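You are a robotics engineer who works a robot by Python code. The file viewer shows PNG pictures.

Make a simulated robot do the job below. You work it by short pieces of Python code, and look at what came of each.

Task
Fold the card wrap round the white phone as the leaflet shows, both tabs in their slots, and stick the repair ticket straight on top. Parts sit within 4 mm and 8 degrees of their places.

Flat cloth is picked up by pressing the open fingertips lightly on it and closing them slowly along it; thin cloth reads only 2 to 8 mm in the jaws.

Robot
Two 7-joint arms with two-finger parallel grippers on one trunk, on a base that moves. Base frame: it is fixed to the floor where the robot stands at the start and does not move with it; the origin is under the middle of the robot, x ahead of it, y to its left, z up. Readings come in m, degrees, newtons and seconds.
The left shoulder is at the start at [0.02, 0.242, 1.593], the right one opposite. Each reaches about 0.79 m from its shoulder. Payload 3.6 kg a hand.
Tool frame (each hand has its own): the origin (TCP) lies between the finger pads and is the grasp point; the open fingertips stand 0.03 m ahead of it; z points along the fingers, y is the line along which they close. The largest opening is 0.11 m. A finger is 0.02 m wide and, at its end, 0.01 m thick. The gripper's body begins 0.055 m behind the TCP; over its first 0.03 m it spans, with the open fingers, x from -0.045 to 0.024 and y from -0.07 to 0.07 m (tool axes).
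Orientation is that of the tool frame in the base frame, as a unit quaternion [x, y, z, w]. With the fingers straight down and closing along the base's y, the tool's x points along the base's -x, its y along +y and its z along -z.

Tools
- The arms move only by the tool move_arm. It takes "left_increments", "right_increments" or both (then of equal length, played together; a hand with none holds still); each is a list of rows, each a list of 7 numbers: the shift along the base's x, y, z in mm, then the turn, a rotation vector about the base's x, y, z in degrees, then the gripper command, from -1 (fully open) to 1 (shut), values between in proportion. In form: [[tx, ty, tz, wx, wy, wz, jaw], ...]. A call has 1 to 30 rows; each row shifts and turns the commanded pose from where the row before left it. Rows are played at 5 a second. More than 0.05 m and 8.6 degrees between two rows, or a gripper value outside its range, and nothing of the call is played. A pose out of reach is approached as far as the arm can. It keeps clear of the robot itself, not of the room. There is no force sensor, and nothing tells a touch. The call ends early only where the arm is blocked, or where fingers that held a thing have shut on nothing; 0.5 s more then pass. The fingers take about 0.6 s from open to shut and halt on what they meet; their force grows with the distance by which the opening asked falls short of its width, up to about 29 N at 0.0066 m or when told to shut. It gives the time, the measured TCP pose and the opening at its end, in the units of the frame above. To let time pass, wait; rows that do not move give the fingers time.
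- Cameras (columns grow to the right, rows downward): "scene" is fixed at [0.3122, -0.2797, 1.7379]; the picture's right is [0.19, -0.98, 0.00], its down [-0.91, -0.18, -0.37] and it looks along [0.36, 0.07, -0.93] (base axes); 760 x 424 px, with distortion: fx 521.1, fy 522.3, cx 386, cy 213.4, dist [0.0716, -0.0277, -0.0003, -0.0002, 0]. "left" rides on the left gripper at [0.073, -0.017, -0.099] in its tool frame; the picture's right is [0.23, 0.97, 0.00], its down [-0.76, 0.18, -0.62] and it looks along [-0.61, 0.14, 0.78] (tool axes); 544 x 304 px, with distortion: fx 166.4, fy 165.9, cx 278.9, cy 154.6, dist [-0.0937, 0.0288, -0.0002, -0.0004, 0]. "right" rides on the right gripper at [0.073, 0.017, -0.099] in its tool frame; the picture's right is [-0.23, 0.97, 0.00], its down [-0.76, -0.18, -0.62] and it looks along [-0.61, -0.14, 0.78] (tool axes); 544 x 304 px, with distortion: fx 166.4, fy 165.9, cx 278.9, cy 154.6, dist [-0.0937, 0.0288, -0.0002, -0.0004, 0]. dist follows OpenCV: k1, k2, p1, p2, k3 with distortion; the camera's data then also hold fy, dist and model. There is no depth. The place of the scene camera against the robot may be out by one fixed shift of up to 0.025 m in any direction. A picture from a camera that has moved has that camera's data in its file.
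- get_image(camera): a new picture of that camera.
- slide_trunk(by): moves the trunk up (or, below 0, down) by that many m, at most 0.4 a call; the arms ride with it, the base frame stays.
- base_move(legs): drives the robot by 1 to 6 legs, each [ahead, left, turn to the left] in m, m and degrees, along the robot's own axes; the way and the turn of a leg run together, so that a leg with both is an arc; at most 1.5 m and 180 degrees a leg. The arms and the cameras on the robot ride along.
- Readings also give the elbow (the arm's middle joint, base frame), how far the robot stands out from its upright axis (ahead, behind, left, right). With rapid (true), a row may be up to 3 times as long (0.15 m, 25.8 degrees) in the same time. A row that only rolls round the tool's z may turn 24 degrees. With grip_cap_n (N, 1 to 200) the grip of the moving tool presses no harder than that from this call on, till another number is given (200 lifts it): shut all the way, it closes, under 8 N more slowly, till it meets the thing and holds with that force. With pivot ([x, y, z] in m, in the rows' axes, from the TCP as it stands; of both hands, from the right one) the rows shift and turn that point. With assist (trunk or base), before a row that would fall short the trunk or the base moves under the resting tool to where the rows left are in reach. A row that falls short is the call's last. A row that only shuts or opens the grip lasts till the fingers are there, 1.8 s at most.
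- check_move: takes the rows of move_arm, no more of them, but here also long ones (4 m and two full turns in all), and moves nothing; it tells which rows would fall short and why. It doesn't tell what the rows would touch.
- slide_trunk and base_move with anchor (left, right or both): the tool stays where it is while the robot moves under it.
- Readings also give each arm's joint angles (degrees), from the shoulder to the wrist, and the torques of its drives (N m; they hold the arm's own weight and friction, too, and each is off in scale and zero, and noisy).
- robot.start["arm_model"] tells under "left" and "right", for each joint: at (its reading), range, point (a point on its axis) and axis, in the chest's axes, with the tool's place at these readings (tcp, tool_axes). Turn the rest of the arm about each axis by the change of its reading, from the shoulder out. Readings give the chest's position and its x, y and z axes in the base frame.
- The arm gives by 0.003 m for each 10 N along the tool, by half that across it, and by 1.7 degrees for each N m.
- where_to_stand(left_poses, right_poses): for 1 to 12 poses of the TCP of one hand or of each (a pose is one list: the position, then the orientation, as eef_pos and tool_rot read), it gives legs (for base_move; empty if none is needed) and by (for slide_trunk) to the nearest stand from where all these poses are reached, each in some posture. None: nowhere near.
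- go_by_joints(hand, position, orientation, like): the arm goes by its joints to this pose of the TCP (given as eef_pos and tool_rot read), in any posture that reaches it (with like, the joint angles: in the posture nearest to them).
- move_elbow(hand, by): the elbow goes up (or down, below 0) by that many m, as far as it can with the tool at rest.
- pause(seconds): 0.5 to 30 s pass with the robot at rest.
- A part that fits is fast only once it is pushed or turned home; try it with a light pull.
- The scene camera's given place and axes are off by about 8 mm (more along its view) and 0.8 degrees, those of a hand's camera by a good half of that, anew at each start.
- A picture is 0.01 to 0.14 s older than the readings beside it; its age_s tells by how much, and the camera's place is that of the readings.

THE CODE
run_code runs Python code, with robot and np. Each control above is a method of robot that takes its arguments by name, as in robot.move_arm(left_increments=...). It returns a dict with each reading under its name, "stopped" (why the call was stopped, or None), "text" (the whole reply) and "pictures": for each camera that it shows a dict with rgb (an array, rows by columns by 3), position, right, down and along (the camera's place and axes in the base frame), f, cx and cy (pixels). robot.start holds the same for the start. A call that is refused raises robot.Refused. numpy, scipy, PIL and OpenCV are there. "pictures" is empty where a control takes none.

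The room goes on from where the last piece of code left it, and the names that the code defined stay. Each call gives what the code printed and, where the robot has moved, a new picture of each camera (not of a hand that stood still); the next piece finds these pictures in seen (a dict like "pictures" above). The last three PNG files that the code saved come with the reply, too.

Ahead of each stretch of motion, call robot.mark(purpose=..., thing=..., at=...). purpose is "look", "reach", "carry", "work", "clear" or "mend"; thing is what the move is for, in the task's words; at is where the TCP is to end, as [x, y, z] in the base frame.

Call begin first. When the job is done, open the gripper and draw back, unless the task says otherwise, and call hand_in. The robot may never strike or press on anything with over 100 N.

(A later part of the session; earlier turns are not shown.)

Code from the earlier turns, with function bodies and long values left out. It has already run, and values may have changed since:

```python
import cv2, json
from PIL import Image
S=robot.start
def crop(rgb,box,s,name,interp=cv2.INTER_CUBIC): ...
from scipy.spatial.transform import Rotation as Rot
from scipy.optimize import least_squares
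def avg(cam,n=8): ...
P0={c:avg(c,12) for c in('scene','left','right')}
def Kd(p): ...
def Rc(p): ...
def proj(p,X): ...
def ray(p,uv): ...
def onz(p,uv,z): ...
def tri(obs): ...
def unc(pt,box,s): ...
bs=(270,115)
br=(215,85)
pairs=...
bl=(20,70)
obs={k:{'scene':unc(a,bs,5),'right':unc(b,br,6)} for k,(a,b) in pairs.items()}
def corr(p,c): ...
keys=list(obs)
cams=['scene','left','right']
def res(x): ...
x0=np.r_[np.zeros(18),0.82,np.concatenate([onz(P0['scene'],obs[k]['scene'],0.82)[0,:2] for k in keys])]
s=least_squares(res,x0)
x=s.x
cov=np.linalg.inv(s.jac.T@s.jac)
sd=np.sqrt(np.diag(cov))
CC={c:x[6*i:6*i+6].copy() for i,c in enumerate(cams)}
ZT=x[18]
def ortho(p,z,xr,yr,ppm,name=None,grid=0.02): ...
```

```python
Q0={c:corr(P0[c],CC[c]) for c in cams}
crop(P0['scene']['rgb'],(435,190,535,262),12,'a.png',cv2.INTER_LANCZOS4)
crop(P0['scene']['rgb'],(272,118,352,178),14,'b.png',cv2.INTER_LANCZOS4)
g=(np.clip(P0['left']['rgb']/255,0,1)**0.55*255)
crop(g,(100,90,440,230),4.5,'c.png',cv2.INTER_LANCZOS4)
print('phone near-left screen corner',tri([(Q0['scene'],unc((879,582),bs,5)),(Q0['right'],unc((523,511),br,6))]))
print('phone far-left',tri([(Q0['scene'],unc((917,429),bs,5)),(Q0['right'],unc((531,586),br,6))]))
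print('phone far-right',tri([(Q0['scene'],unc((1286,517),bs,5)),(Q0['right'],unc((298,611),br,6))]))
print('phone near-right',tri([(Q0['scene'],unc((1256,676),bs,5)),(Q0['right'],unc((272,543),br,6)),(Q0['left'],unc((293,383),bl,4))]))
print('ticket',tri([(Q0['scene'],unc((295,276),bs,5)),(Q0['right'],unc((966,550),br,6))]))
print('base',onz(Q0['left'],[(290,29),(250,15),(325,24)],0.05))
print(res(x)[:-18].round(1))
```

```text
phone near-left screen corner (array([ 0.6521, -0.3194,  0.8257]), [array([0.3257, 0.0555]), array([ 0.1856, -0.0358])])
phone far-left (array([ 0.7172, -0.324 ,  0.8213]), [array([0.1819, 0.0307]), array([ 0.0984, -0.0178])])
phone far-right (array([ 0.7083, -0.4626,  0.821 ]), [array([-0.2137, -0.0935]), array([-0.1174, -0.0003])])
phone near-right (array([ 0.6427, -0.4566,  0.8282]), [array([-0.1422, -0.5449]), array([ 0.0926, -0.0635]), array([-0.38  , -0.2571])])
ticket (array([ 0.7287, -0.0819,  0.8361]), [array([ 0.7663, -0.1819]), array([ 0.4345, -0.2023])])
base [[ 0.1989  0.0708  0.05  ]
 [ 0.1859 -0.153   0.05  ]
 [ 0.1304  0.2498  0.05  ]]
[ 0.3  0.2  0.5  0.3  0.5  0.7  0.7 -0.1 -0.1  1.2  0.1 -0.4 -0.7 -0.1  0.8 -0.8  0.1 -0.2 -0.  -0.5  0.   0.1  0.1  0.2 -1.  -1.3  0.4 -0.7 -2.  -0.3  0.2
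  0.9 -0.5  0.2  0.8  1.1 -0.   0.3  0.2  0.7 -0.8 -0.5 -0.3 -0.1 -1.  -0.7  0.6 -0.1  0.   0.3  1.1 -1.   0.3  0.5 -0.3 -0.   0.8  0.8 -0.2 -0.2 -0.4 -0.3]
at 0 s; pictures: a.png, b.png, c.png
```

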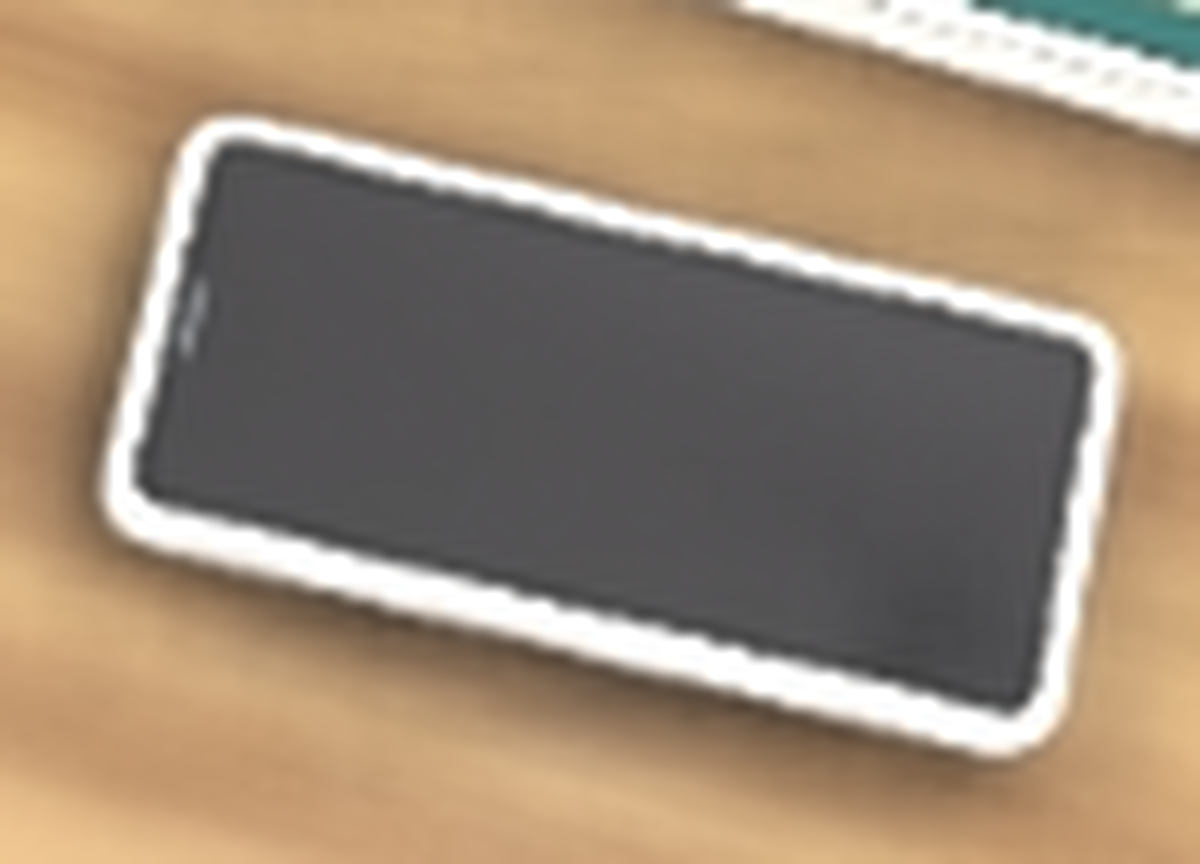

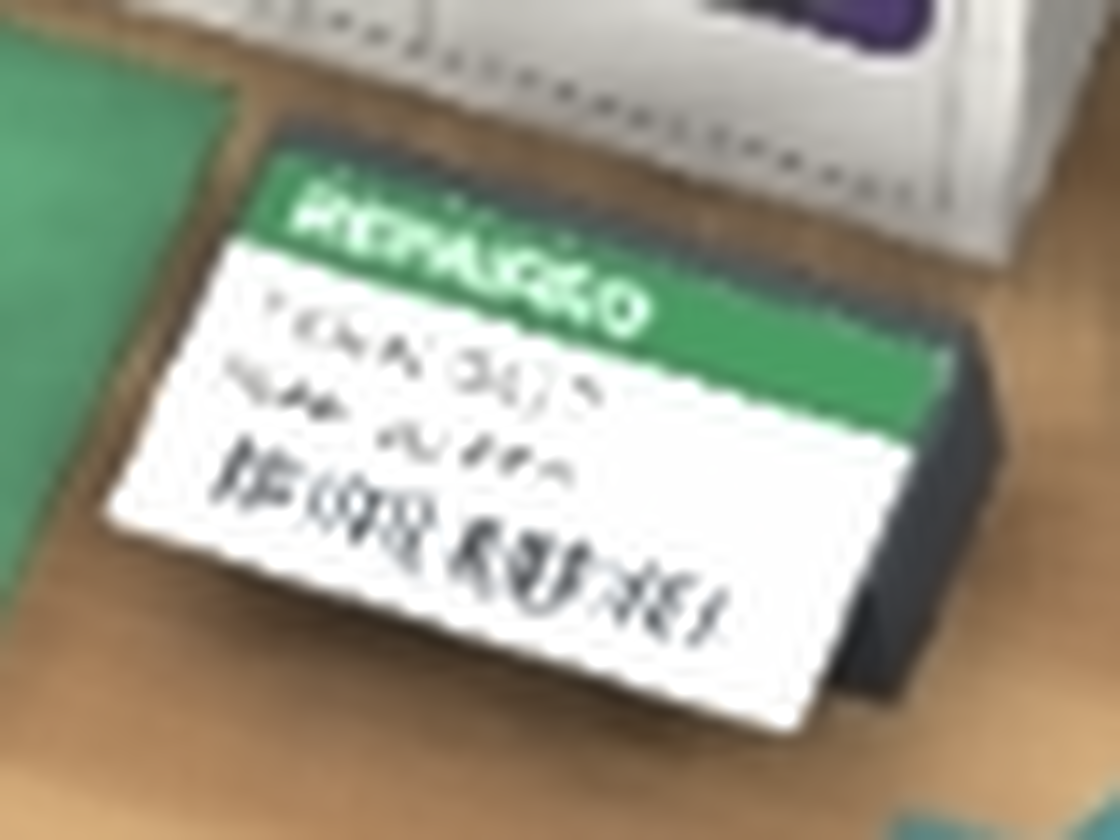

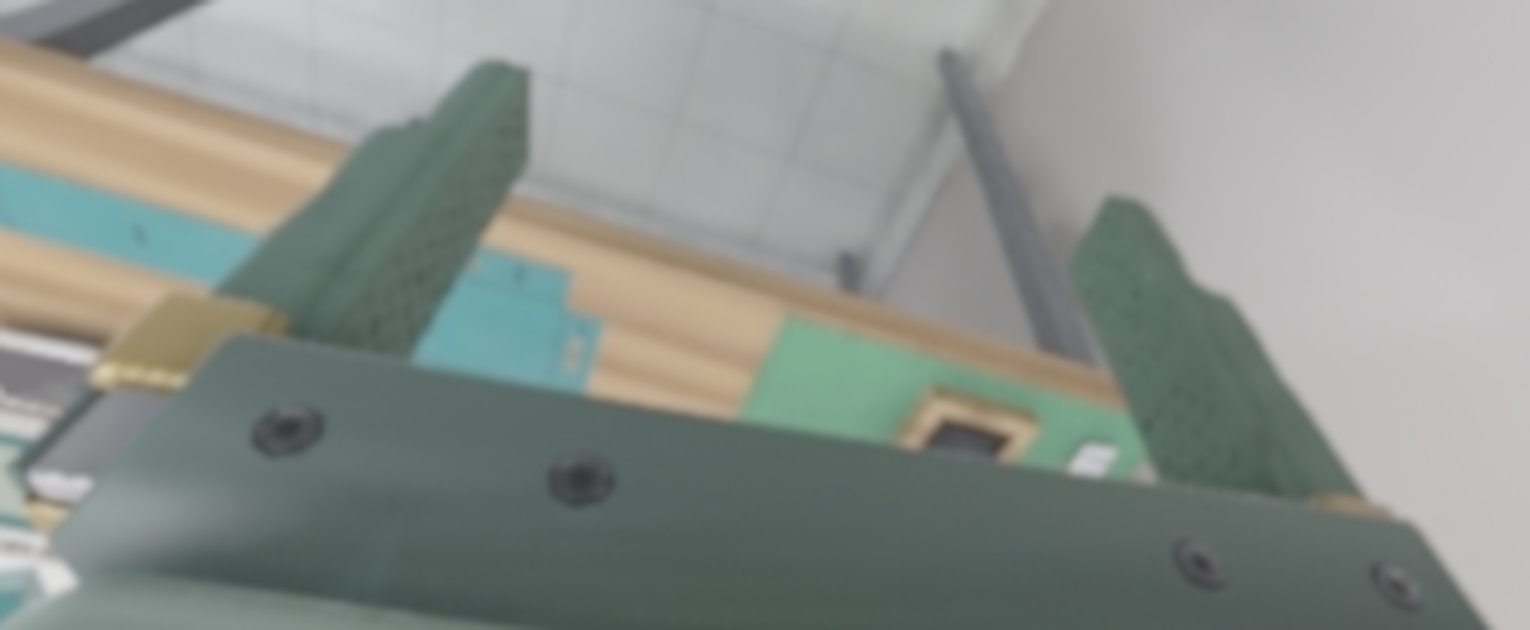

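```python
def tool(r,h): return np.array(r[h+'_eef_pos']),Rot.from_quat(r[h+'_tool_rot']).as_matrix()
pl,Rl=tool(S,'left')
for pt,yy in [((529,67),-.055),((529,160),-.055),((412,356),-.055),((1108,197),.055),((1068,266),.055),((1157,481),.055)]:
  for PP in (P0,Q0):
    uv=unc(pt,(100,90),4.5); d=ray(PP['left'],uv)[0]@Rl; o=(PP['left']['position']-pl)@Rl
    print(pt,(o+d*(yy-o[1])/d[1])*1000,end=' | ')
  print()
for pt in [(490,60),(475,68),(425,122),(382,128),(215,292),(1140,201),(1155,217),(1195,285),(1228,297),(1360,495)]:
    uv=unc(pt,(100,90),4.5); d=ray(P0['left'],uv)[0]@Rl; o=(P0['left']['position']-pl)@Rl
    print(pt,(o+d*(0.01-o[0])/d[0])*1000)
AM=S['arm_model']
def fk(h,q,full=False):
    m=AM[h]; R=np.eye(3); t=np.zeros(3); pts=[];axs=[]
    for i in range(7):
        a=np.array(m['axis'][i]); a=a/np.linalg.norm(a); p=np.array(m['point'][i])
        pts.append(R@p+t); axs.append(R@a)
        Ri=cv2.Rodrigues(a*np.radians(q[i]-m['at'][i]))[0]
        t=t+R@(p-Ri@p); R=R@Ri
    P=R@np.array(m['tcp'])+t; RR=R@np.array(m['tool_axes']).T
    return (P,RR,np.array(pts),np.array(axs)) if full else (P,RR)
def ik(h,P,R,q0,it=60,marg=3):
    q=np.array(q0,float); rg=np.array(AM[h]['range'])
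    for _ in range(it):
        p,r,pts,axs=fk(h,q,True)
        e=np.r_[P-p,0.3*Rot.from_matrix(R@r.T).as_rotvec()]
        if np.linalg.norm(e)<2e-4: break
        J=np.r_[np.cross(axs,p-pts).T,0.3*axs.T]
        for k in range(2):
            dq=np.degrees(J.T@np.linalg.solve(J@J.T+1e-4*np.eye(6),e))
            bad=((q<=rg[:,0]+marg)&(dq<0))|((q>=rg[:,1]-marg)&(dq>0))
            if not bad.any(): break
            J[:,bad]=0
        dq*=min(1,15/(abs(dq).max()+1e-9)); q=np.clip(q+dq,rg[:,0]+marg,rg[:,1]-marg)
    return q,np.linalg.norm(e)
print([m for m in dir(robot) if not m.startswith('_')])
```

```text
(529, 67) [ 13.1141 -55.      30.2591] | (529, 67) [ 12.442  -55.      27.6422] | 
(529, 160) [ -6.5097 -55.      31.0274] | (529, 160) [ -7.3579 -55.      28.4771] | 
(412, 356) [ -6.2536 -55.     -24.486 ] | (412, 356) [ -7.954  -55.     -26.6106] | 
(1108, 197) [14.1083 55.     25.3887] | (1108, 197) [14.2112 55.     22.3182] | 
(1068, 266) [-3.4594 55.     26.083 ] | (1068, 266) [-3.2691 55.     22.961 ] | 
(1157, 481) [ -4.7848  55.     -27.5421] | (1157, 481) [ -4.113   55.     -30.8325] | 
(490, 60) [ 10.     -64.0909  36.5747]
(475, 68) [ 10.     -65.2975  32.0777]
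(425, 122) [ 10.     -65.4208   9.8839]
(382, 128) [ 10.     -70.3447   5.7215]
(215, 292) [ 10.     -71.1753 -34.9213]
(1140, 201) [10.     68.1995 35.453 ]
(1155, 217) [10.     69.4216 29.7265]
(1195, 285) [10.     68.2352  6.7943]
(1228, 297) [10.     74.3798  5.0643]
(1360, 495) [ 10.      74.1833 -38.2391]
['Refused', 'start']
at 0 s; pictures: none, as the robot has not moved
```

```python
LOG=[dict(r=S,P=P0,tag='start')]
def show(r):
    print('t',r['t'],'stopped',r['stopped'])
    for h in('left','right'):
        print(h,r[h+'_eef_pos'],r[h+'_tool_rot'],'w',r[h+'_grip_width'],'\n   q',r[h+'_joint angles'],'tau',r[h+'_joint torques'],'elb',r[h+'_elbow'])
def snap(tag,cs=('scene','left','right'),n=6):
    P={c:avg(c,n) for c in cs}; LOG.append(dict(r=last,P=P,tag=tag)); return P
robot.mark(purpose='reach',thing='white phone',at=[0.68,-0.39,0.845])
last=robot.base_move(legs=[[0.2057,-0.1225,-7.7]]); print(last['text'])
P=snap('drove')
if not last['stopped']:
    last=robot.slide_trunk(by=-0.12); print(last['text'])
    P=snap('low1')
print(P['scene']['position'])
```

```text
t: 3.1
left_eef_pos: [0.4799, -0.1363, 1.0646]
left_tool_rot: [0.066, 0.998, 0.001, -0.001]
left_grip_width: 0.1099
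left_joint angles: [3.6, -0.4, -40.2, 87.2, 37.5, -109.9, 75.7]
left_joint torques: [6.05, -4.4, 0.19, 6.32, 0.03, 0.07, 0.02]
left_elbow: [0.2855, 0.08, 1.2838]
right_eef_pos: [0.4991, -0.4992, 1.1132]
right_tool_rot: [0.066, 0.998, 0.0, 0.0]
right_grip_width: 0.1101
right_joint angles: [5.0, -3.5, 18.0, 96.2, 131.8, 124.1, 118.2]
right_joint torques: [8.15, 2.12, -0.57, 5.49, -0.13, 0.11, -0.05]
right_elbow: [0.242, -0.3741, 1.2848]
trunk travel left (down, up): [-0.706, 0.057]
robot x, y, heading: [0.1967, -0.1316, -7.6]
stands out: [0.409, 0.324, 0.306, 0.391]
chest position: [0.1969, -0.1346, 1.5929]
chest axes: [[0.9911, -0.133, -0.0023], [0.133, 0.9911, 0.0006], [0.0022, -0.0009, 1.0]]
t: 5.1
left_eef_pos: [0.4792, -0.1348, 0.9463]
left_tool_rot: [0.066, 0.998, 0.0, 0.0]
left_grip_width: 0.1099
left_joint angles: [3.6, -0.4, -40.2, 87.8, 37.3, -110.1, 75.8]
left_joint torques: [6.81, -4.14, -0.06, 6.14, -0.08, 0.14, -0.01]
left_elbow: [0.2858, 0.0764, 1.1617]
right_eef_pos: [0.4985, -0.4984, 0.9952]
right_tool_rot: [0.066, 0.998, -0.001, 0.001]
right_grip_width: 0.1101
right_joint angles: [4.9, -3.4, 17.8, 96.8, 131.9, 124.3, 118.2]
right_joint torques: [8.69, 1.85, -0.24, 5.37, 0.0, 0.01, -0.01]
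right_elbow: [0.2374, -0.3704, 1.1675]
trunk travel left (down, up): [-0.586, 0.177]
robot x, y, heading: [0.1964, -0.1313, -7.6]
stands out: [0.408, 0.324, 0.306, 0.391]
chest position: [0.197, -0.1348, 1.4719]
chest axes: [[0.9911, -0.1329, -0.0089], [0.1329, 0.9911, 0.0001], [0.0088, -0.0012, 1.0]]
[ 0.3122 -0.2797  1.7379]
at 5 s; pictures: scene, right, left
```

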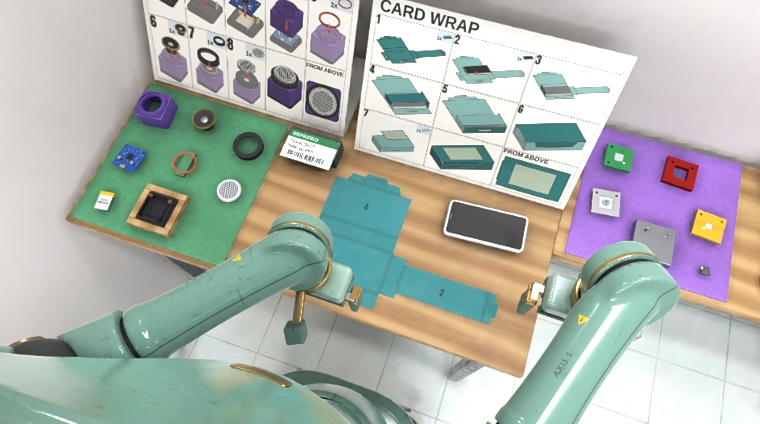

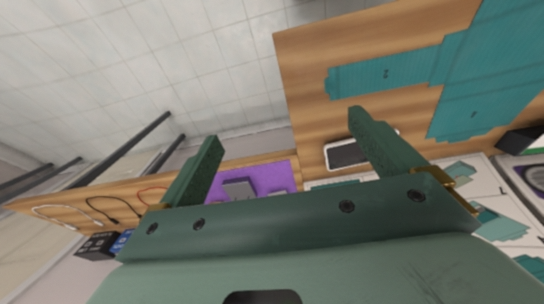

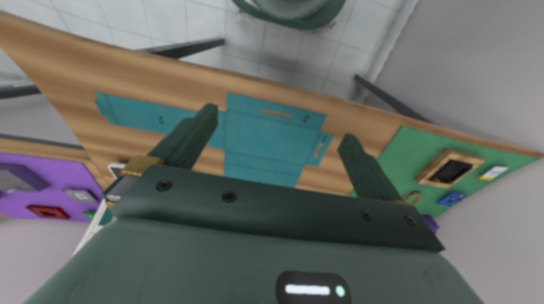

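```python
def gam(rgb,g=0.7): return np.clip(rgb/255.,0,1)**g*255
crop(gam(P['right']['rgb']),(310,0,544,190),6,'a.png',cv2.INTER_LANCZOS4)
crop(gam(P['left']['rgb']),(85,80,345,200),6,'b.png',cv2.INTER_LANCZOS4)
crop(gam(LOG[1]['P']['right']['rgb']),(290,0,544,190),6,'c.png',cv2.INTER_LANCZOS4)
```

```text
at 5 s; pictures: a.png, b.png, c.png
```

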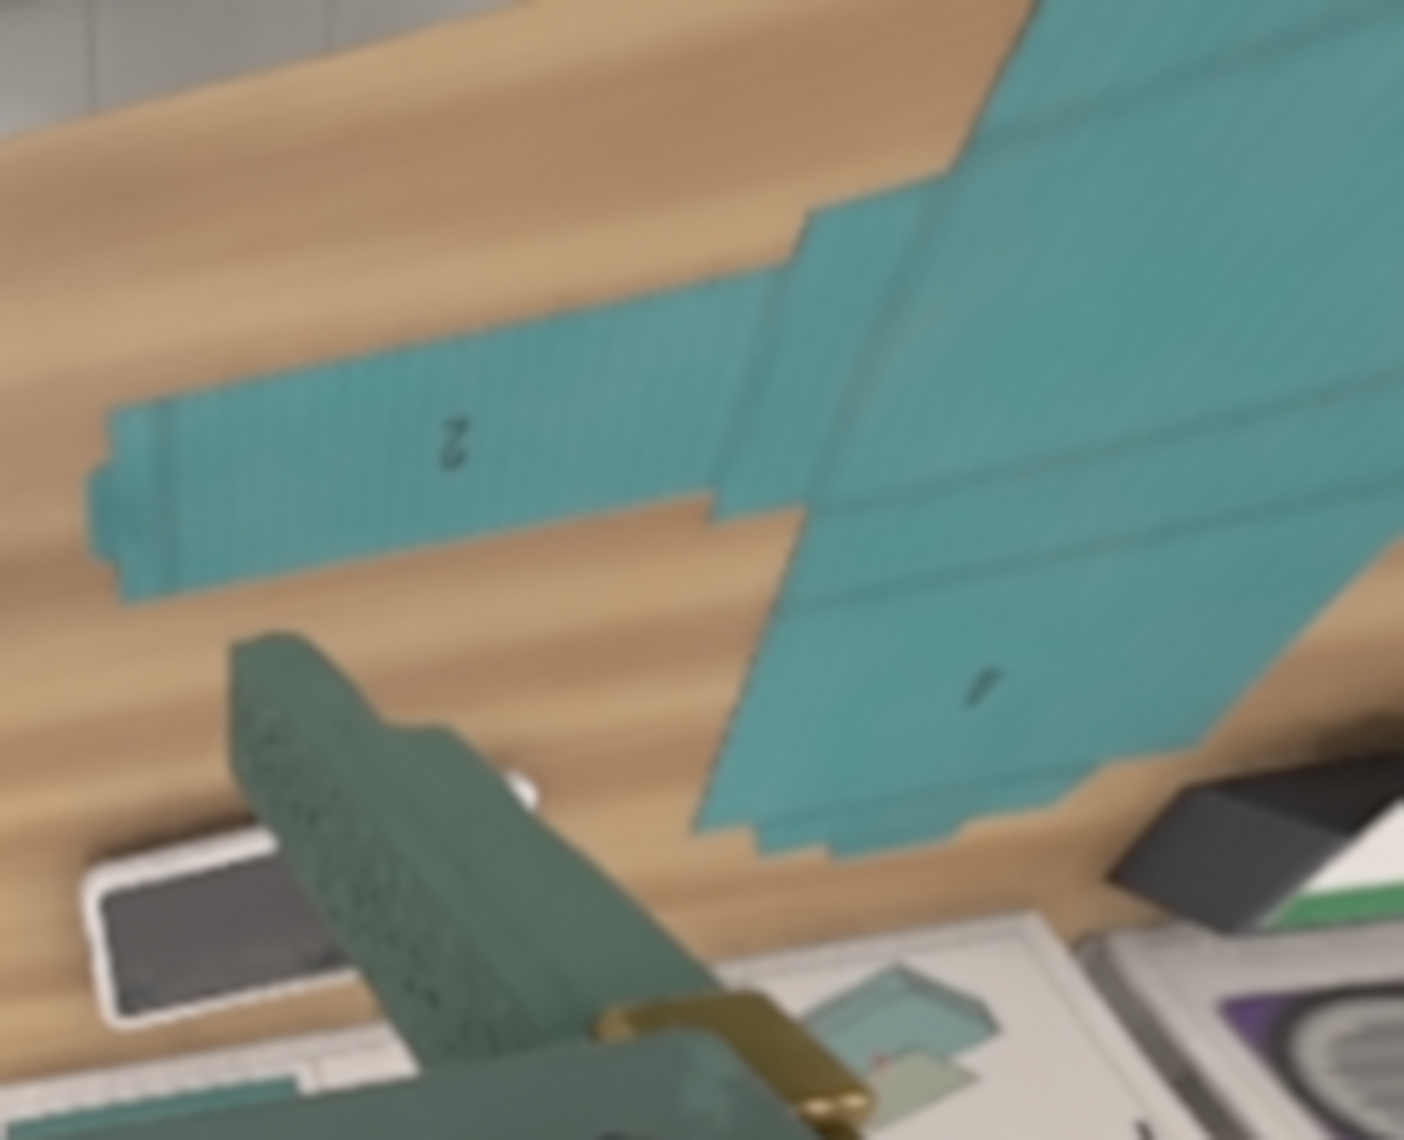

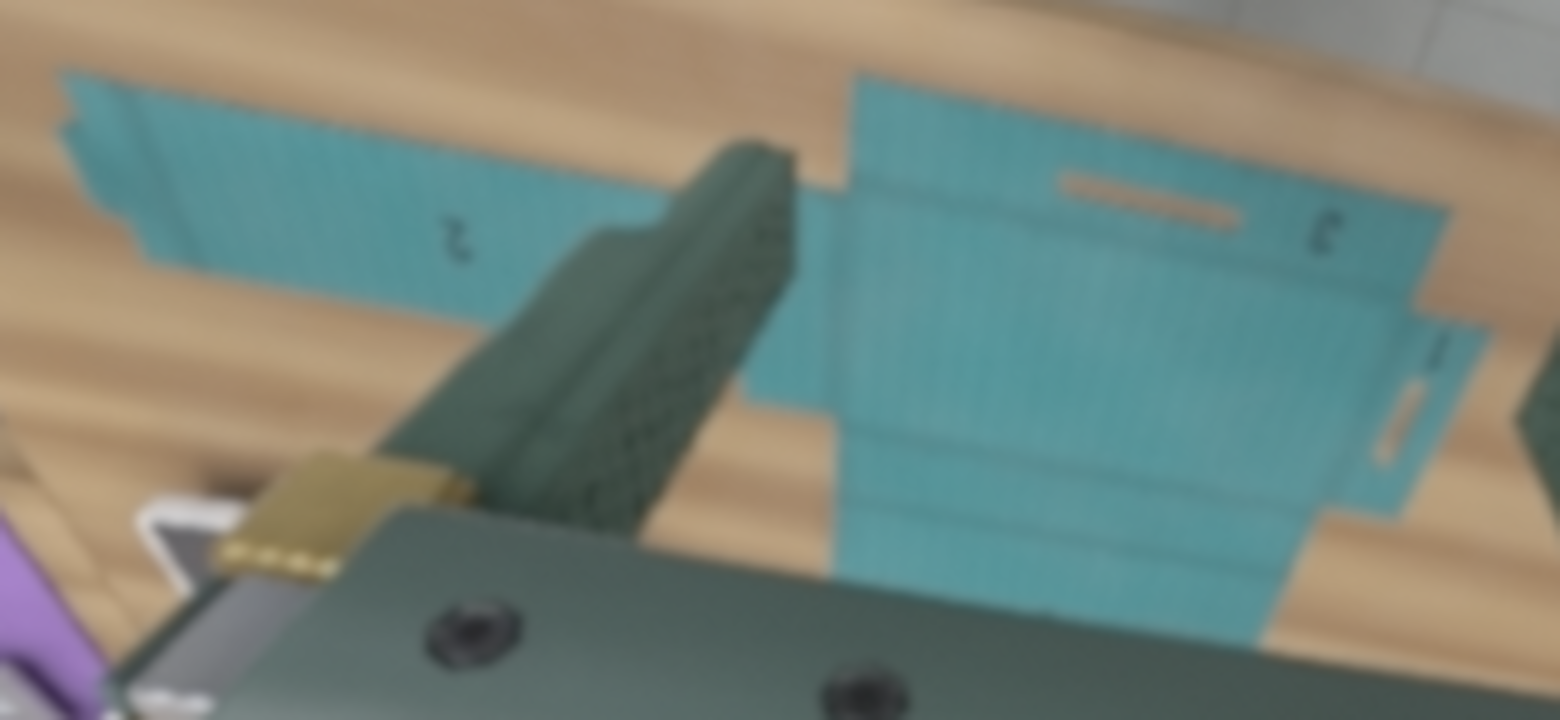

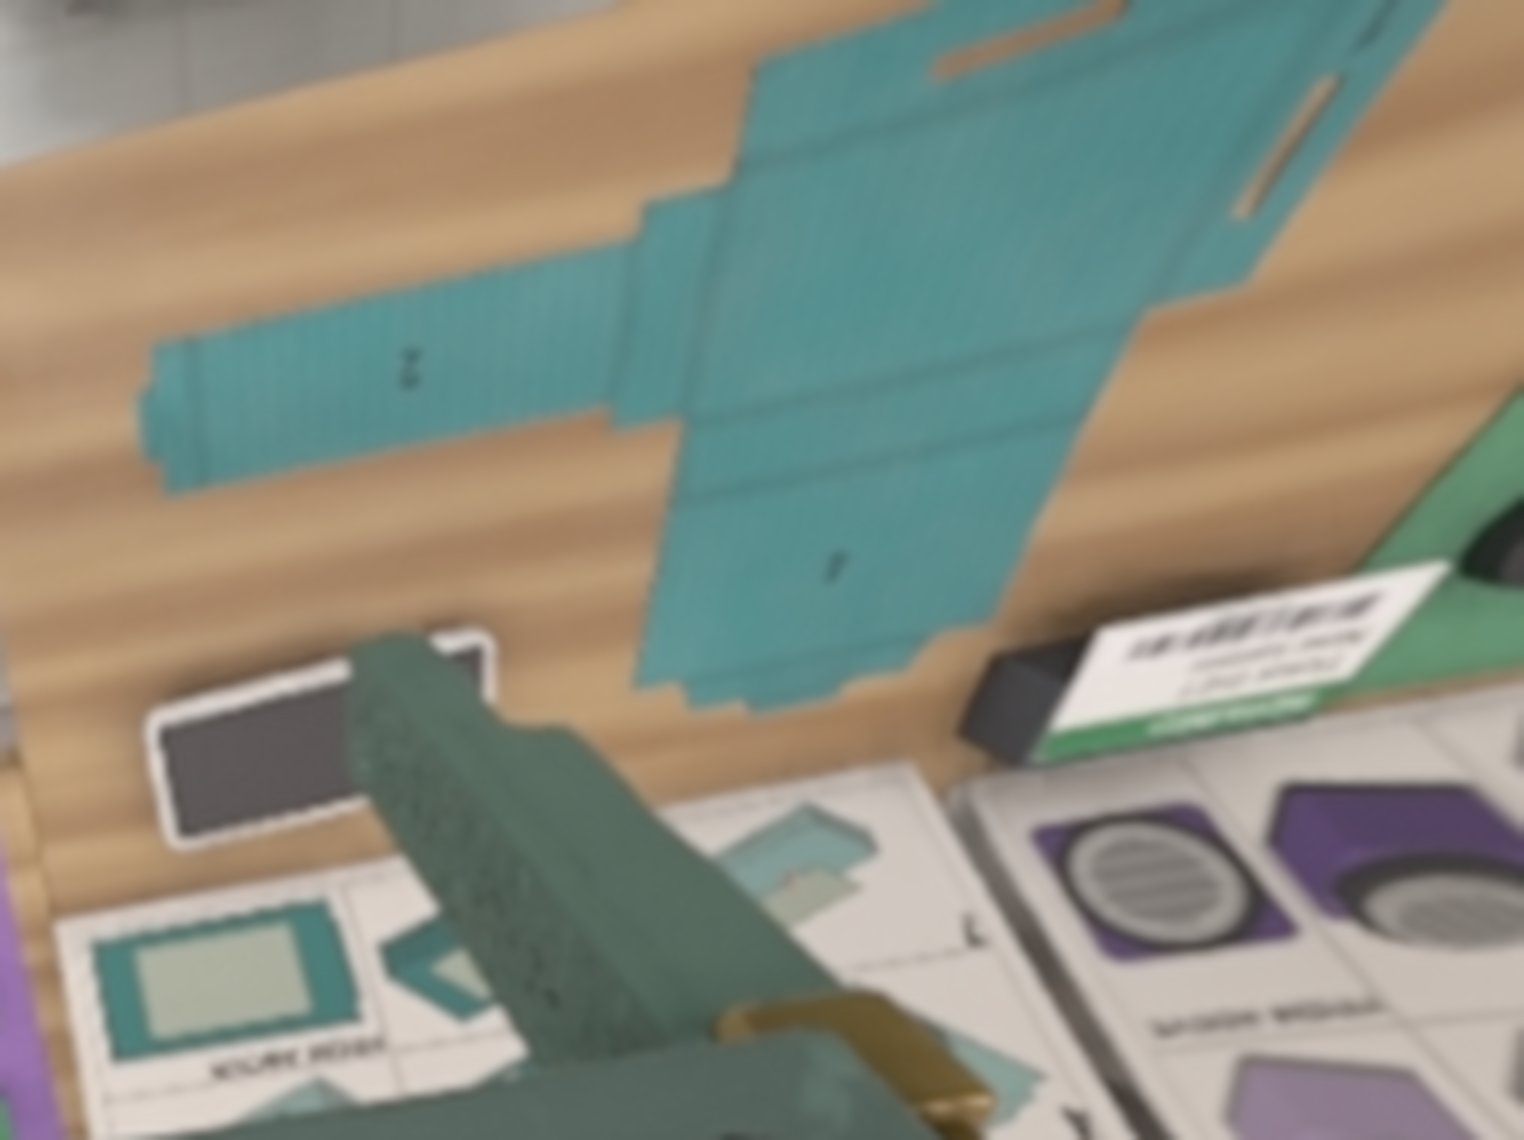

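```python
from scipy.ndimage import map_coordinates
names=['x','y','yaw','z','hv','u3','v1','w1','v2','w2','ws','vl2','tw2','tv2','th2','u4','ul4','lw4','tu4','th4','s3a','s3b','s3w','s1a','s1b','s1w','h1','h3','hs','h4']
D=dict(x=569,y=-146,yaw=-7.7,z=803,hv=78,u3=-68,v1=104,w1=38,v2=-107,w2=38,ws=27.5,vl2=-281,tw2=14,tv2=-287,th2=3,u4=156,ul4=172,lw4=50,tu4=178,th4=3,s3a=-55,s3b=-49,s3w=23,s1a=86,s1b=92,s1w=16,h1=0,h3=0,hs=0,h4=0)
def c2w(d,Pm):
    Pm=np.asarray(Pm,float); R=Rot.from_euler('z',d['yaw'],degrees=True).as_matrix()
    return (Pm@R.T+[d['x'],d['y'],d['z']])/1000
def edges(d):
    g=lambda k:d[k]; E=[]  # a,b,outward
    hv=d['hv']
    E.append(([d['u3'],-hv,d['h3']],[d['u3'],hv,d['h3']],[-1,0,0]))
    for s in(1,-1):
        E.append(([d['u3'],s*hv,d['h3']],[-40,s*hv,0],[0,s,0]))
        E.append(([40,s*hv,0],[d['u4'],s*hv,d['h4']],[0,s,0]))
        E.append(([s*d['w1'],79,0],[s*d['w1'],d['v1'],d['h1']],[s,0,0]))
        E.append(([s*d['w2'],-79,0],[s*d['w2'],d['v2'],0],[s,0,0]))
        E.append(([s*d['ws'],-108,0],[s*d['ws'],d['vl2'],d['hs']],[s,0,0]))
        E.append(([s*28,d['v2'],0],[s*38,d['v2'],0],[0,-1,0]))
        E.append(([s*17,d['vl2'],d['hs']],[s*27.5,d['vl2'],d['hs']],[0,-1,0]))
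        E.append(([d['u4'],s*57,d['h4']],[d['u4'],s*77,d['h4']],[1,0,0]))
        E.append(([d['ul4'],s*27,d['h4']],[d['ul4'],s*47,d['h4']],[1,0,0]))
        E.append(([159,s*(d['lw4']+2),d['h4']],[169,s*(d['lw4']-2),d['h4']],[0,s,0]))
    E.append(([-38,d['v1'],d['h1']],[38,d['v1'],d['h1']],[0,1,0]))
    E.append(([-11,d['tv2'],d['th2']],[11,d['tv2'],d['th2']],[0,-1,0]))
    E.append(([d['tu4'],-18,d['th4']],[d['tu4'],18,d['th4']],[1,0,0]))
    return E
NS=[max(2,int(np.linalg.norm(np.subtract(a,b))/6)) for a,b,o in edges(D)]
def samples(d):
    Pm=[];O=[]
    for (a,b,o),n in zip(edges(d),NS):
        a=np.array(a,float);b=np.array(b,float);L=np.linalg.norm(b-a)
        for t in np.linspace(4/L,1-4/L,n): Pm.append([a+(b-a)*t,a+(b-a)*(t+0.5/L),a+(b-a)*t+np.array(o)*0.5])
    return c2w(d,np.array(Pm))
def samp(rgb,uv): return np.stack([map_coordinates(rgb[...,k],[uv[...,1],uv[...,0]],order=1,mode='nearest') for k in range(3)],-1)
def findedges(p,X,rng=4):
    uv=proj(p,X); out=[]; H,W=p['rgb'].shape[:2]
    for i,(a,b,c) in enumerate(uv):
        if not(5<a[0]<W-5 and 5<a[1]<H-5): continue
        t=(b-a)/np.linalg.norm(b-a); n=np.array([-t[1],t[0]]); n*=np.sign(n@(c-a))
        ss=np.arange(-rng,rng+.01,.25); col=samp(p['rgb'],a+ss[:,None]*n)
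        f=col[:,0]
        ci,co=col[0],col[-1]
        if not(ci[2]-ci[0]>40 and ci[2]>ci[1]*0.93 and co[0]-co[2]>45): continue
        m=(f[0]+f[-1])/2; k=np.argmax(f>m)
        if k==0: continue
        s0=ss[k-1]+.25*(m-f[k-1])/(f[k]-f[k-1]); out.append((i,*(a+s0*n),*n))
    return np.array(out)
views=[('scene',P0['scene'])]+[(c,L['P'][c]) for L in LOG for c in('left','right')]
def fitall(views,its=(5,4,3,3)):
    global D,CC
    for rng in its:
        X=samples(D); M=[findedges(corr(p,CC[c]),X,rng) for c,p in views]
        def rs(x):
            d=dict(zip(names,x[21:21+len(names)])); X=samples(d)[:,0]; r=[]; pv=x[21+len(names):].reshape(-1,6)
            for j,((c,p),m) in enumerate(zip(views,M)):
                if len(m)==0: continue
                i=cams.index(c); uv=proj(corr(p,(x[6*i:6*i+6]+pv[j])/1000),X[m[:,0].astype(int)])
                r.append((((uv-m[:,1:3])*m[:,3:5]).sum(1)-x[18+i])/0.2)
            r+= [x[0:3]/12,x[3:6]/10,x[6:9]/3,x[9:12]/6,x[12:15]/3,x[15:18]/6,x[18:21]/0.15,(pv/[.3,.3,.3,.7,.7,.7]).ravel()]
            return np.concatenate(r)
        x0=np.r_[np.concatenate([CC[c] for c in cams])*1000,0,0,0,[D[k] for k in names],np.zeros(6*len(views))]
        s=least_squares(rs,x0,loss='soft_l1',f_scale=1.5); x=s.x
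        CC={c:x[6*i:6*i+6]/1000 for i,c in enumerate(cams)}; D=dict(zip(names,x[21:21+len(names)]))
        print([len(m) for m in M],np.std(s.fun)*0.2)
    sd=np.sqrt(np.diag(np.linalg.pinv(s.jac.T@s.jac)))
    print(x[:18].reshape(3,6).round(1),sd[:18].reshape(3,6).round(1),x[18:21])
    print({k:(round(float(D[k]),1),round(float(e),1)) for k,e in zip(names,sd[21:])})
fitall(views,(7,5,4,3,3))
```

```text
[175, 71, 113, 151, 138, 102, 115] 0.2128716296521935
[189, 72, 128, 156, 139, 115, 120] 0.18725623441688632
[189, 72, 130, 166, 142, 118, 122] 0.14924121802963342
[189, 70, 129, 166, 142, 122, 123] 0.12164173941171774
[189, 71, 128, 166, 144, 123, 123] 0.12113208606975766
code9:65: RuntimeWarning: invalid value encountered in sqrt
  sd=np.sqrt(np.diag(np.linalg.pinv(s.jac.T@s.jac)))
[[-3.3 -3.8 15.2  4.2  5.3  7.8]
 [-2.2  1.6 -0.4  0.9  2.7  8.6]
 [ 3.9 -0.3  0.4 -2.  11.7  6.9]] [[3.9 3.3 2.4 2.8 3.4 2.3]
 [2.7 2.2 2.2 1.9 1.8 1.9]
 [2.5 2.1 2.1 1.6 1.6 2. ]] [-0.1425 -0.1121 -0.1208]
{'x': (566.4, 2.4), 'y': (-147.2, 2.8), 'yaw': (-7.5, 0.1), 'z': (805.6, 2.3), 'hv': (76.8, 0.2), 'u3': (-68.8, 0.2), 'v1': (103.2, 0.3), 'w1': (37.0, 0.2), 'v2': (-104.9, 0.3), 'w2': (37.2, 0.2), 'ws': (27.7, 0.1), 'vl2': (-276.7, 0.6), 'tw2': (39.3, 0.0), 'tv2': (-283.7, 0.6), 'th2': (0.8, 0.4), 'u4': (154.4, 0.4), 'ul4': (170.1, 0.4), 'lw4': (50.3, 0.3), 'tu4': (177.4, 0.6), 'th4': (0.3, 0.7), 's3a': (-62.3, 0.0), 's3b': (-66.8, 0.0), 's3w': (38.0, 0.0), 's1a': (69.1, 0.0), 's1b': (67.7, 0.0), 's1w': (28.0, nan), 'h1': (-0.3, 0.3), 'h3': (-0.5, 0.3), 'hs': (0.7, 0.3), 'h4': (-0.9, 0.3)}
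at 5 s; pictures: none, as the robot has not moved
```

```python
for k in ['tw2','s3a','s3b','s3w','s1a','s1b','s1w']: names.remove(k); D.pop(k)
def cq(c,p): return corr(p,CC[c])
def orthoc(p,w,ur,vr,ppmm,name=None,grid=10,d=None,stretch=None,g=1.0):
    d=d or D
    us=np.arange(ur[1],ur[0],-1/ppmm); vs=np.arange(vr[1],vr[0],-1/ppmm)
    X=c2w(d,np.stack(list(np.meshgrid(us,vs,indexing='ij'))+[np.full((len(us),len(vs)),w)],-1))
    uv=proj(p,X).astype(np.float32)
    im=cv2.remap(p['rgb'].astype(np.float32),uv[...,0],uv[...,1],cv2.INTER_CUBIC)
    raw=im.copy()
    if stretch: im=(im-stretch[0])/(stretch[1]-stretch[0])*255
    im=np.ascontiguousarray(np.clip(gam(im,g),0,255).astype(np.uint8))
    if grid:
        gu=np.arange(np.ceil(ur[0]/grid),ur[1]/grid)*grid; gv=np.arange(np.ceil(vr[0]/grid),vr[1]/grid)*grid
        for a in gu:
            for b in gv: cv2.circle(im,(int(round((vr[1]-b)*ppmm)),int(round((ur[1]-a)*ppmm))),1,(255,0,0),-1)
            cv2.putText(im,'%d'%a,(0,int(round((ur[1]-a)*ppmm))+4),0,0.4,(0,0,255),1)
        for b in gv: cv2.putText(im,'%d'%b,(int(round((vr[1]-b)*ppmm))-10,12),0,0.4,(0,0,255),1)
    if name: Image.fromarray(im).save(name)
    return im,raw
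orthoc(cq('right',LOG[2]['P']['right']),0,(-40,40),(-300,-230),12,'a.png',stretch=(40,140));
orthoc(cq('left',LOG[2]['P']['left']),0,(-80,90),(-115,115),6,'b.png',stretch=(40,150));
orthoc(cq('scene',P0['scene']),0,(130,190),(-90,90),8,'c.png',stretch=(80,220));
for c,p in [('scene',P0['scene']),('right',LOG[1]['P']['right']),('right',LOG[2]['P']['right']),('left',LOG[2]['P']['left'])]:
    _,raw=orthoc(cq(c,p),0,(-10,10),(-290,-250),1); print(c,raw[...,1].mean(0).round().astype(int))
```

```text
scene [185 184 182 181 181 183 185 184 180 176 171 168 166 167 170 172 174 177 178 178 176 175 174 175 176 175 174 173 173 174 175 176 176 178 187 198 201 197 193
 192]
right [114 114 114 114 114 114 113 112 110 107 106 105 105 105 106 108 109 109 109 109 108 108 108 108 108 107 106 105 104 104 105 107 110 114 117 120 121 121 121
 120]
right [110 109 108 108 108 108 108 107 105 103 100  98  97  98  99 100 101 102 103 103 102 101 101 101 101 100  99  98  97  96  95  95  96  98 101 104 107 108 107
 107]
left [113 113 113 112 112 111 111 111 110 108 106 103 102 101 101 102 103 104 105 105 106 106 106 105 105 104 104 103 103 102 102 102 103 105 107 110 112 113 112
 111]
at 5 s; pictures: a.png, b.png, c.png
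```

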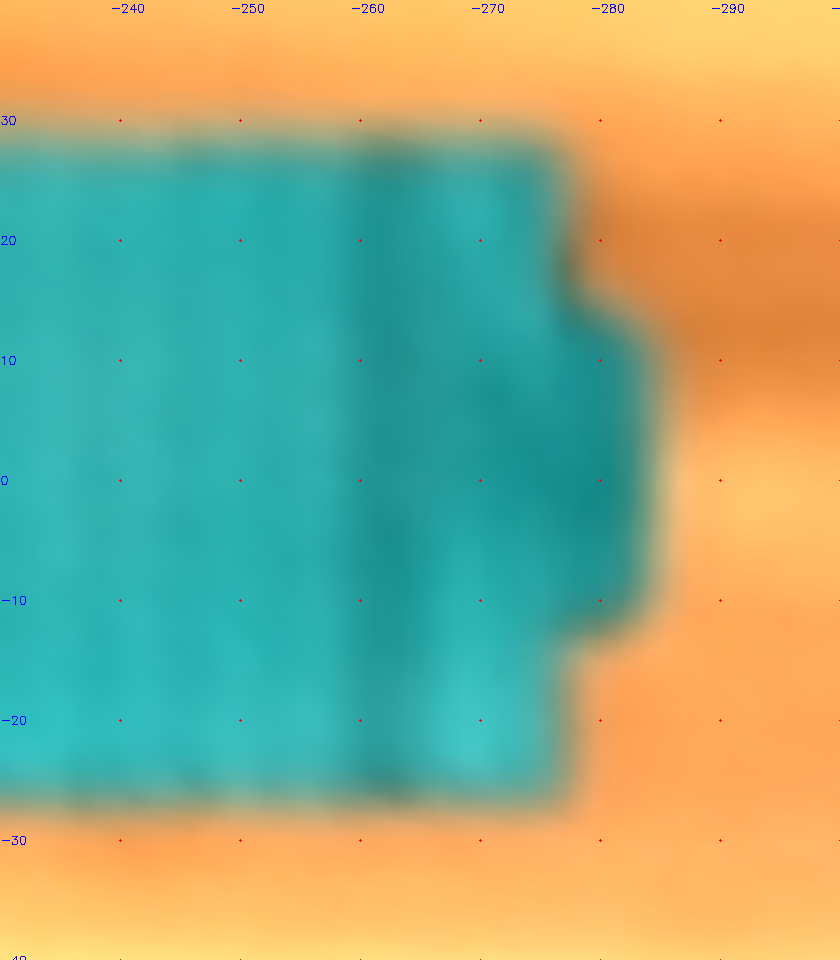

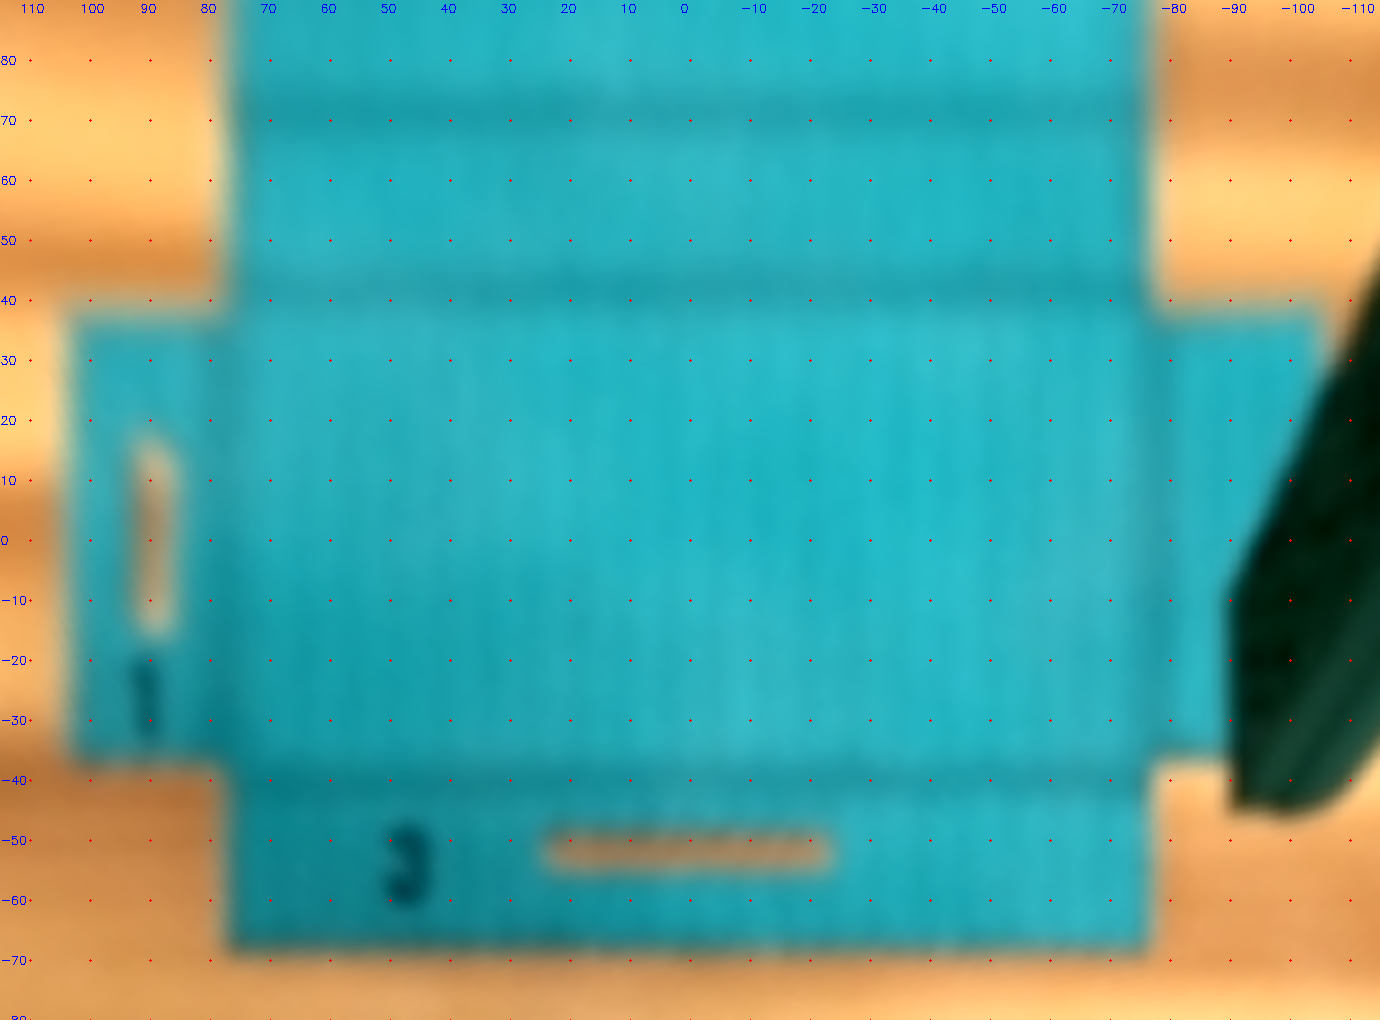

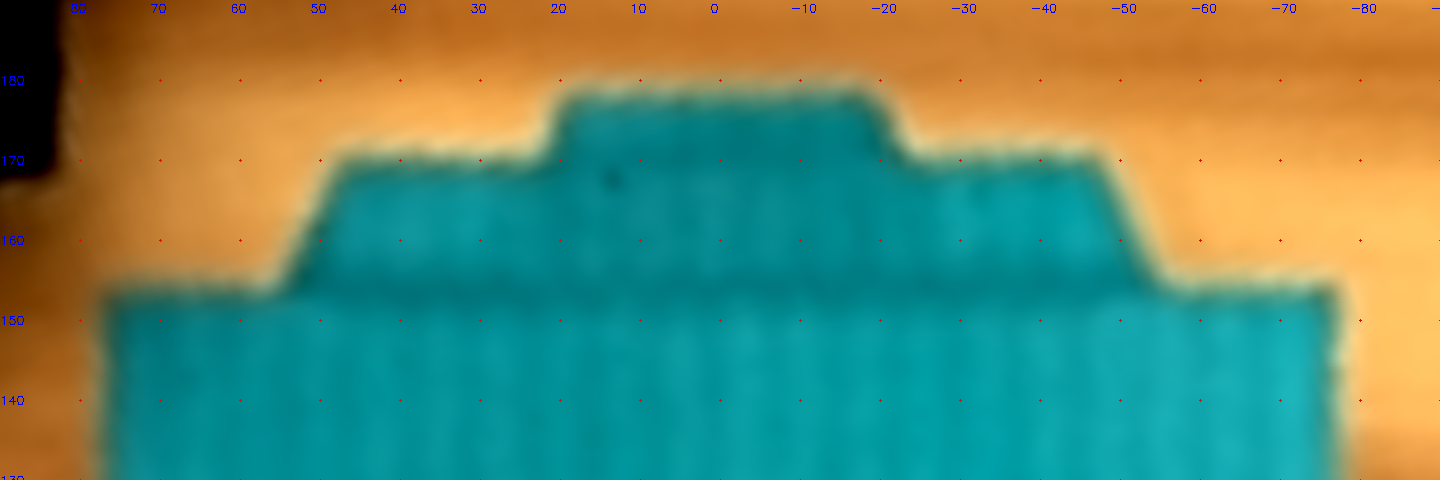

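```python
def w2c(X,d=None):
    d=d or D; R=Rot.from_euler('z',d['yaw'],degrees=True).as_matrix()
    return (np.asarray(X,float)*1000-[d['x'],d['y'],d['z']])@R
def tric(o):
    X,e=tri([(cq(c,p),np.array(uv,float)) for c,p,uv in o]); return w2c(X).round(1),np.round(e,1).tolist()
sc0=P0['scene']; r1=LOG[1]['P']['right']; r2=LOG[2]['P']['right']; l2=LOG[2]['P']['left']
ua=lambda p:unc(p,(435,190),12); ub=lambda p:unc(p,(272,118),14); u1=lambda p:unc(p,(290,0),6); u2=lambda p:unc(p,(310,0),6)
print('ph nr',tric([('scene',sc0,ua((1026,712))),('right',r1,u1((160,726))),('right',r2,u2((100,895)))]))
print('ph fr',tric([('scene',sc0,ua((1094,338))),('right',r1,u1((181,840))),('right',r2,u2((119,1016)))]))
print('ph nl',tric([('scene',sc0,ua((135,492))),('right',r1,u1((482,644)))]))
print('tk nr',tric([('scene',sc0,ub((797,735))),('right',r1,u1((1098,630)))]))
print('tk nl',tric([('scene',sc0,ub((100,517))),('right',r1,u1((1455,560)))]))
print('tk gr',tric([('scene',sc0,ub((915,452))),('right',r1,u1((1050,730))),('right',r2,u2((1296,897)))]))
print('blk near bottom',tric([('scene',sc0,ub((898,703))),('right',r1,u1((994,656))),('right',r2,u2((1187,787)))]))
print('blk far bottom',tric([('scene',sc0,ub((1008,450))),('right',r1,u1((958,733))),('right',r2,u2((1104,878)))]))
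print('blk far top',tric([('scene',sc0,ub((972,320))),('right',r1,u1((1022,768))),('right',r2,u2((1232,937)))]))
print('leaflet BL',tric([('scene',sc0,unc((421,170),bs,5)),('right',r1,u1((912,762))),('right',r2,u2((1036,910)))]))
print('phone screen',w2c(onz(cq('scene',sc0),[ua(p) for p in[(135,492),(222,140),(1094,338),(1026,712)]],D['z']/1000+0.022)))
print('table',w2c(onz(cq('scene',sc0),[(524,376),(222,276),(562,210)],D['z']/1000)))
def ori(head,lean=0,roll=0,d=None):
    d=d or D; a=np.radians(head+d['yaw']); l=np.radians(lean); xh=np.array([np.cos(a),np.sin(a),0]); w=np.array([0,0,1.])
    z=-w*np.cos(l)-xh*np.sin(l); x=xh*np.cos(l)-w*np.sin(l)
    return np.c_[x,np.cross(z,x),z]@Rot.from_euler('x',roll,degrees=True).as_matrix()
def pose(pt,head,lean=0,roll=0,off=(0,0,30),d=None):
    R=ori(head,lean,roll,d); return c2w(d or D,pt)-R@np.array(off,float)/1000,R
def jaw(wmm): return float(np.clip(1-2*wmm/110,-1,1))
CMD={h:tool(last,h) for h in('left','right')}; JW={'left':110,'right':110}
def line(a,b,n,w0,w1=None,smooth=True):
    w1=w0 if w1 is None else w1; out=[]; rv=Rot.from_matrix(b[1]@a[1].T).as_rotvec()
    for t in np.arange(1,n+1)/n:
        s=(0.4*t+0.6*(3*t*t-2*t**3)) if smooth else t
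        out.append((a[0]+(b[0]-a[0])*s,Rot.from_rotvec(rv*s).as_matrix()@a[1],w0+(w1-w0)*t))
    return out
def rows(h,path):
    p,R=CMD[h]; out=[]
    for P_,R_,w in path:
        out.append([float(v) for v in np.r_[(P_-p)*1000,np.degrees(Rot.from_matrix(R_@R.T).as_rotvec())]]+[jaw(w)]); p,R=P_,R_
    return out
def args(left,right):
    n=max(len(left or []),len(right or [])); kw={}
    for h,pa in(('left',left),('right',right)):
        if pa: kw[h+'_increments']=rows(h,list(pa)+[pa[-1]]*(n-len(pa)))
    return kw
def tip(h,r=None,off=(0,0,30)):
    p,R=tool(r or last,h); return w2c(p+R@np.array(off,float)/1000)
def go(left=None,right=None,**k):
    global last
    last=robot.move_arm(**args(left,right),**k)
    print('t',last['t'],'stopped',last['stopped'])
    if last['stopped']: print(last['text'])
    for h,pa in(('left',left),('right',right)):
        if pa:
            CMD[h]=pa[-1][:2]; JW[h]=pa[-1][2]; p,R=tool(last,h)
            print(' ',h,'tip',tip(h).round(1),'err',(w2c(p)-w2c(CMD[h][0])).round(1),np.degrees(Rot.from_matrix(R@CMD[h][1].T).as_rotvec()).round(1),'w',last[h+'_grip_width'],'\n     q',last[h+'_joint angles'],'tau',last[h+'_joint torques'])
            if last['stopped']: CMD[h]=(p,R)
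    return last
def chk(left=None,right=None): print(robot.check_move(**args(left,right))['text'])
```

```text
ph nr (array([ 114.3, -292.7,   25.4]), [[0.0, 0.1], [-0.3, 0.4], [0.5, -0.3]])
ph fr (array([ 177.7, -288.5,   19.8]), [[-0.4, 0.2], [-0.3, 0.2], [0.2, 0.0]])
ph nl (array([ 105.6, -157.7,   23.1]), [[-0.0, 0.0], [-0.0, 0.0]])
tk nr (array([145.1,  84.8,  36.2]), [[0.1, -0.1], [0.1, -0.1]])
tk nl (array([144.7, 185.2,  37.2]), [[0.1, -0.3], [0.2, -0.3]])
tk gr (array([190. ,  84.4,  37.8]), [[0.3, -0.4], [-0.6, 0.1], [1.6, -0.6]])
blk near bottom (array([169.8,  83. ,   1.4]), [[0.2, -0.5], [-0.6, -0.2], [1.3, -0.2]])
blk far bottom (array([210.4,  83. ,   0.6]), [[-0.4, 0.2], [-0.9, 0.2], [1.0, 0.1]])
blk far top (array([211.8,  85.8,  33.9]), [[-0.2, 0.2], [-0.6, 0.3], [0.8, -0.1]])
leaflet BL (array([218.8,  63.6,   4. ]), [[-0.0, -0.3], [-0.7, -0.2], [0.9, 0.2]])
phone screen [[ 106.1107 -157.7668   22.    ]
 [ 165.8737 -154.0558   22.    ]
 [ 177.3065 -288.7739   22.    ]
 [ 115.817  -293.0741   22.    ]]
table [[ -90.1267 -353.7668    0.    ]
 [ -98.7375  198.8106    0.    ]
 [ 224.2236 -352.2947    0.    ]]
at 5 s; pictures: none, as the robot has not moved
```

```python
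pr=pose((141,-223,205),-85.5); plft=pose((0,150,95),90,10)
R_=line(CMD['right'],pr,14,110,96); L_=line(CMD['left'],plft,14,110,96)
chk(L_,R_)
c=robot.check_move(**args(L_,R_)); print({k:v for k,v in c.items() if k not in('text','pictures')})
```

```text
every row is in reach
{'stopped': None, 'every row is in reach': ''}
at 5 s; pictures: scene
```

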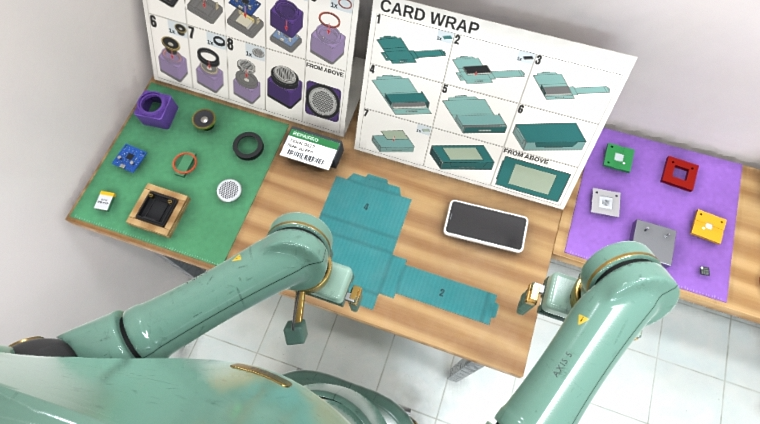

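```python
R_=line(CMD['right'],pr,15,110,96); L_=line(CMD['left'],plft,15,110,96)
robot.mark(purpose='reach',thing='white phone',at=pose((141,-223,12),-85.5)[0].tolist())
go(L_,R_); P=snap('hover0')
if not last['stopped']:
    last=robot.slide_trunk(by=-0.15,anchor='left'); print(last['text'])
    CMD={h:tool(last,h) for h in('left','right')}; P=snap('hover1')
    print(tip('left'),tip('right'))
crop(gam(P['right']['rgb']),(60,0,500,220),3.5,'a.png',cv2.INTER_LANCZOS4)
crop(gam(P['left']['rgb']),(60,0,500,220),3.5,'b.png',cv2.INTER_LANCZOS4)
```

```text
t 8.8 stopped None
  left tip [ -1.  149.6  94. ] err [-1.  -0.4 -1. ] [-0.1 -0.  -0.1] w 0.095 
     q [21.3, 28.7, -50.0, 79.8, 67.5, -81.7, -32.6] tau [10.39, 2.95, 3.73, 5.1, 0.11, 0.11, 0.07]
  right tip [ 141.4 -222.1  202.8] err [ 0.6  1.1 -2.2] [-0.2  0.2 -0. ] w 0.0951 
     q [35.4, -3.2, -6.3, 59.8, 141.6, 116.8, 53.4] tau [14.9, -0.4, 0.22, 5.92, -0.11, 0.05, -0.02]
t: 11.5
left_eef_pos: [0.5857, 0.0059, 0.9296]
left_tool_rot: [0.75, 0.656, -0.066, 0.058]
left_grip_width: 0.095
left_joint angles: [29.4, 41.0, -48.4, 110.8, 86.8, -106.7, -5.8]
left_joint torques: [10.44, 4.09, 4.78, 4.62, 0.16, 0.14, 0.04]
left_elbow: [0.4157, 0.2728, 1.1054]
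right_eef_pos: [0.6749, -0.3861, 0.8903]
right_tool_rot: [-0.687, 0.727, 0.0, -0.003]
right_grip_width: 0.0951
right_joint angles: [34.1, -2.2, -7.9, 66.7, 140.3, 121.3, 52.0]
right_joint torques: [14.71, -0.12, 0.17, 5.85, -0.14, 0.08, -0.08]
right_elbow: [0.3879, -0.3847, 1.0691]
trunk travel left (down, up): [-0.436, 0.327]
robot x, y, heading: [0.1964, -0.1313, -7.6]
stands out: [0.575, 0.324, 0.507, 0.297]
chest position: [0.2136, -0.1356, 1.3219]
chest axes: [[0.9897, -0.1327, -0.0539], [0.1329, 0.9911, -0.0001], [0.0534, -0.0071, 0.9985]]
[ -0.977  149.0783  94.5026] [ 138.7996 -222.7076   54.7402]
at 12 s; pictures: scene, right, left, a.png, b.png
```

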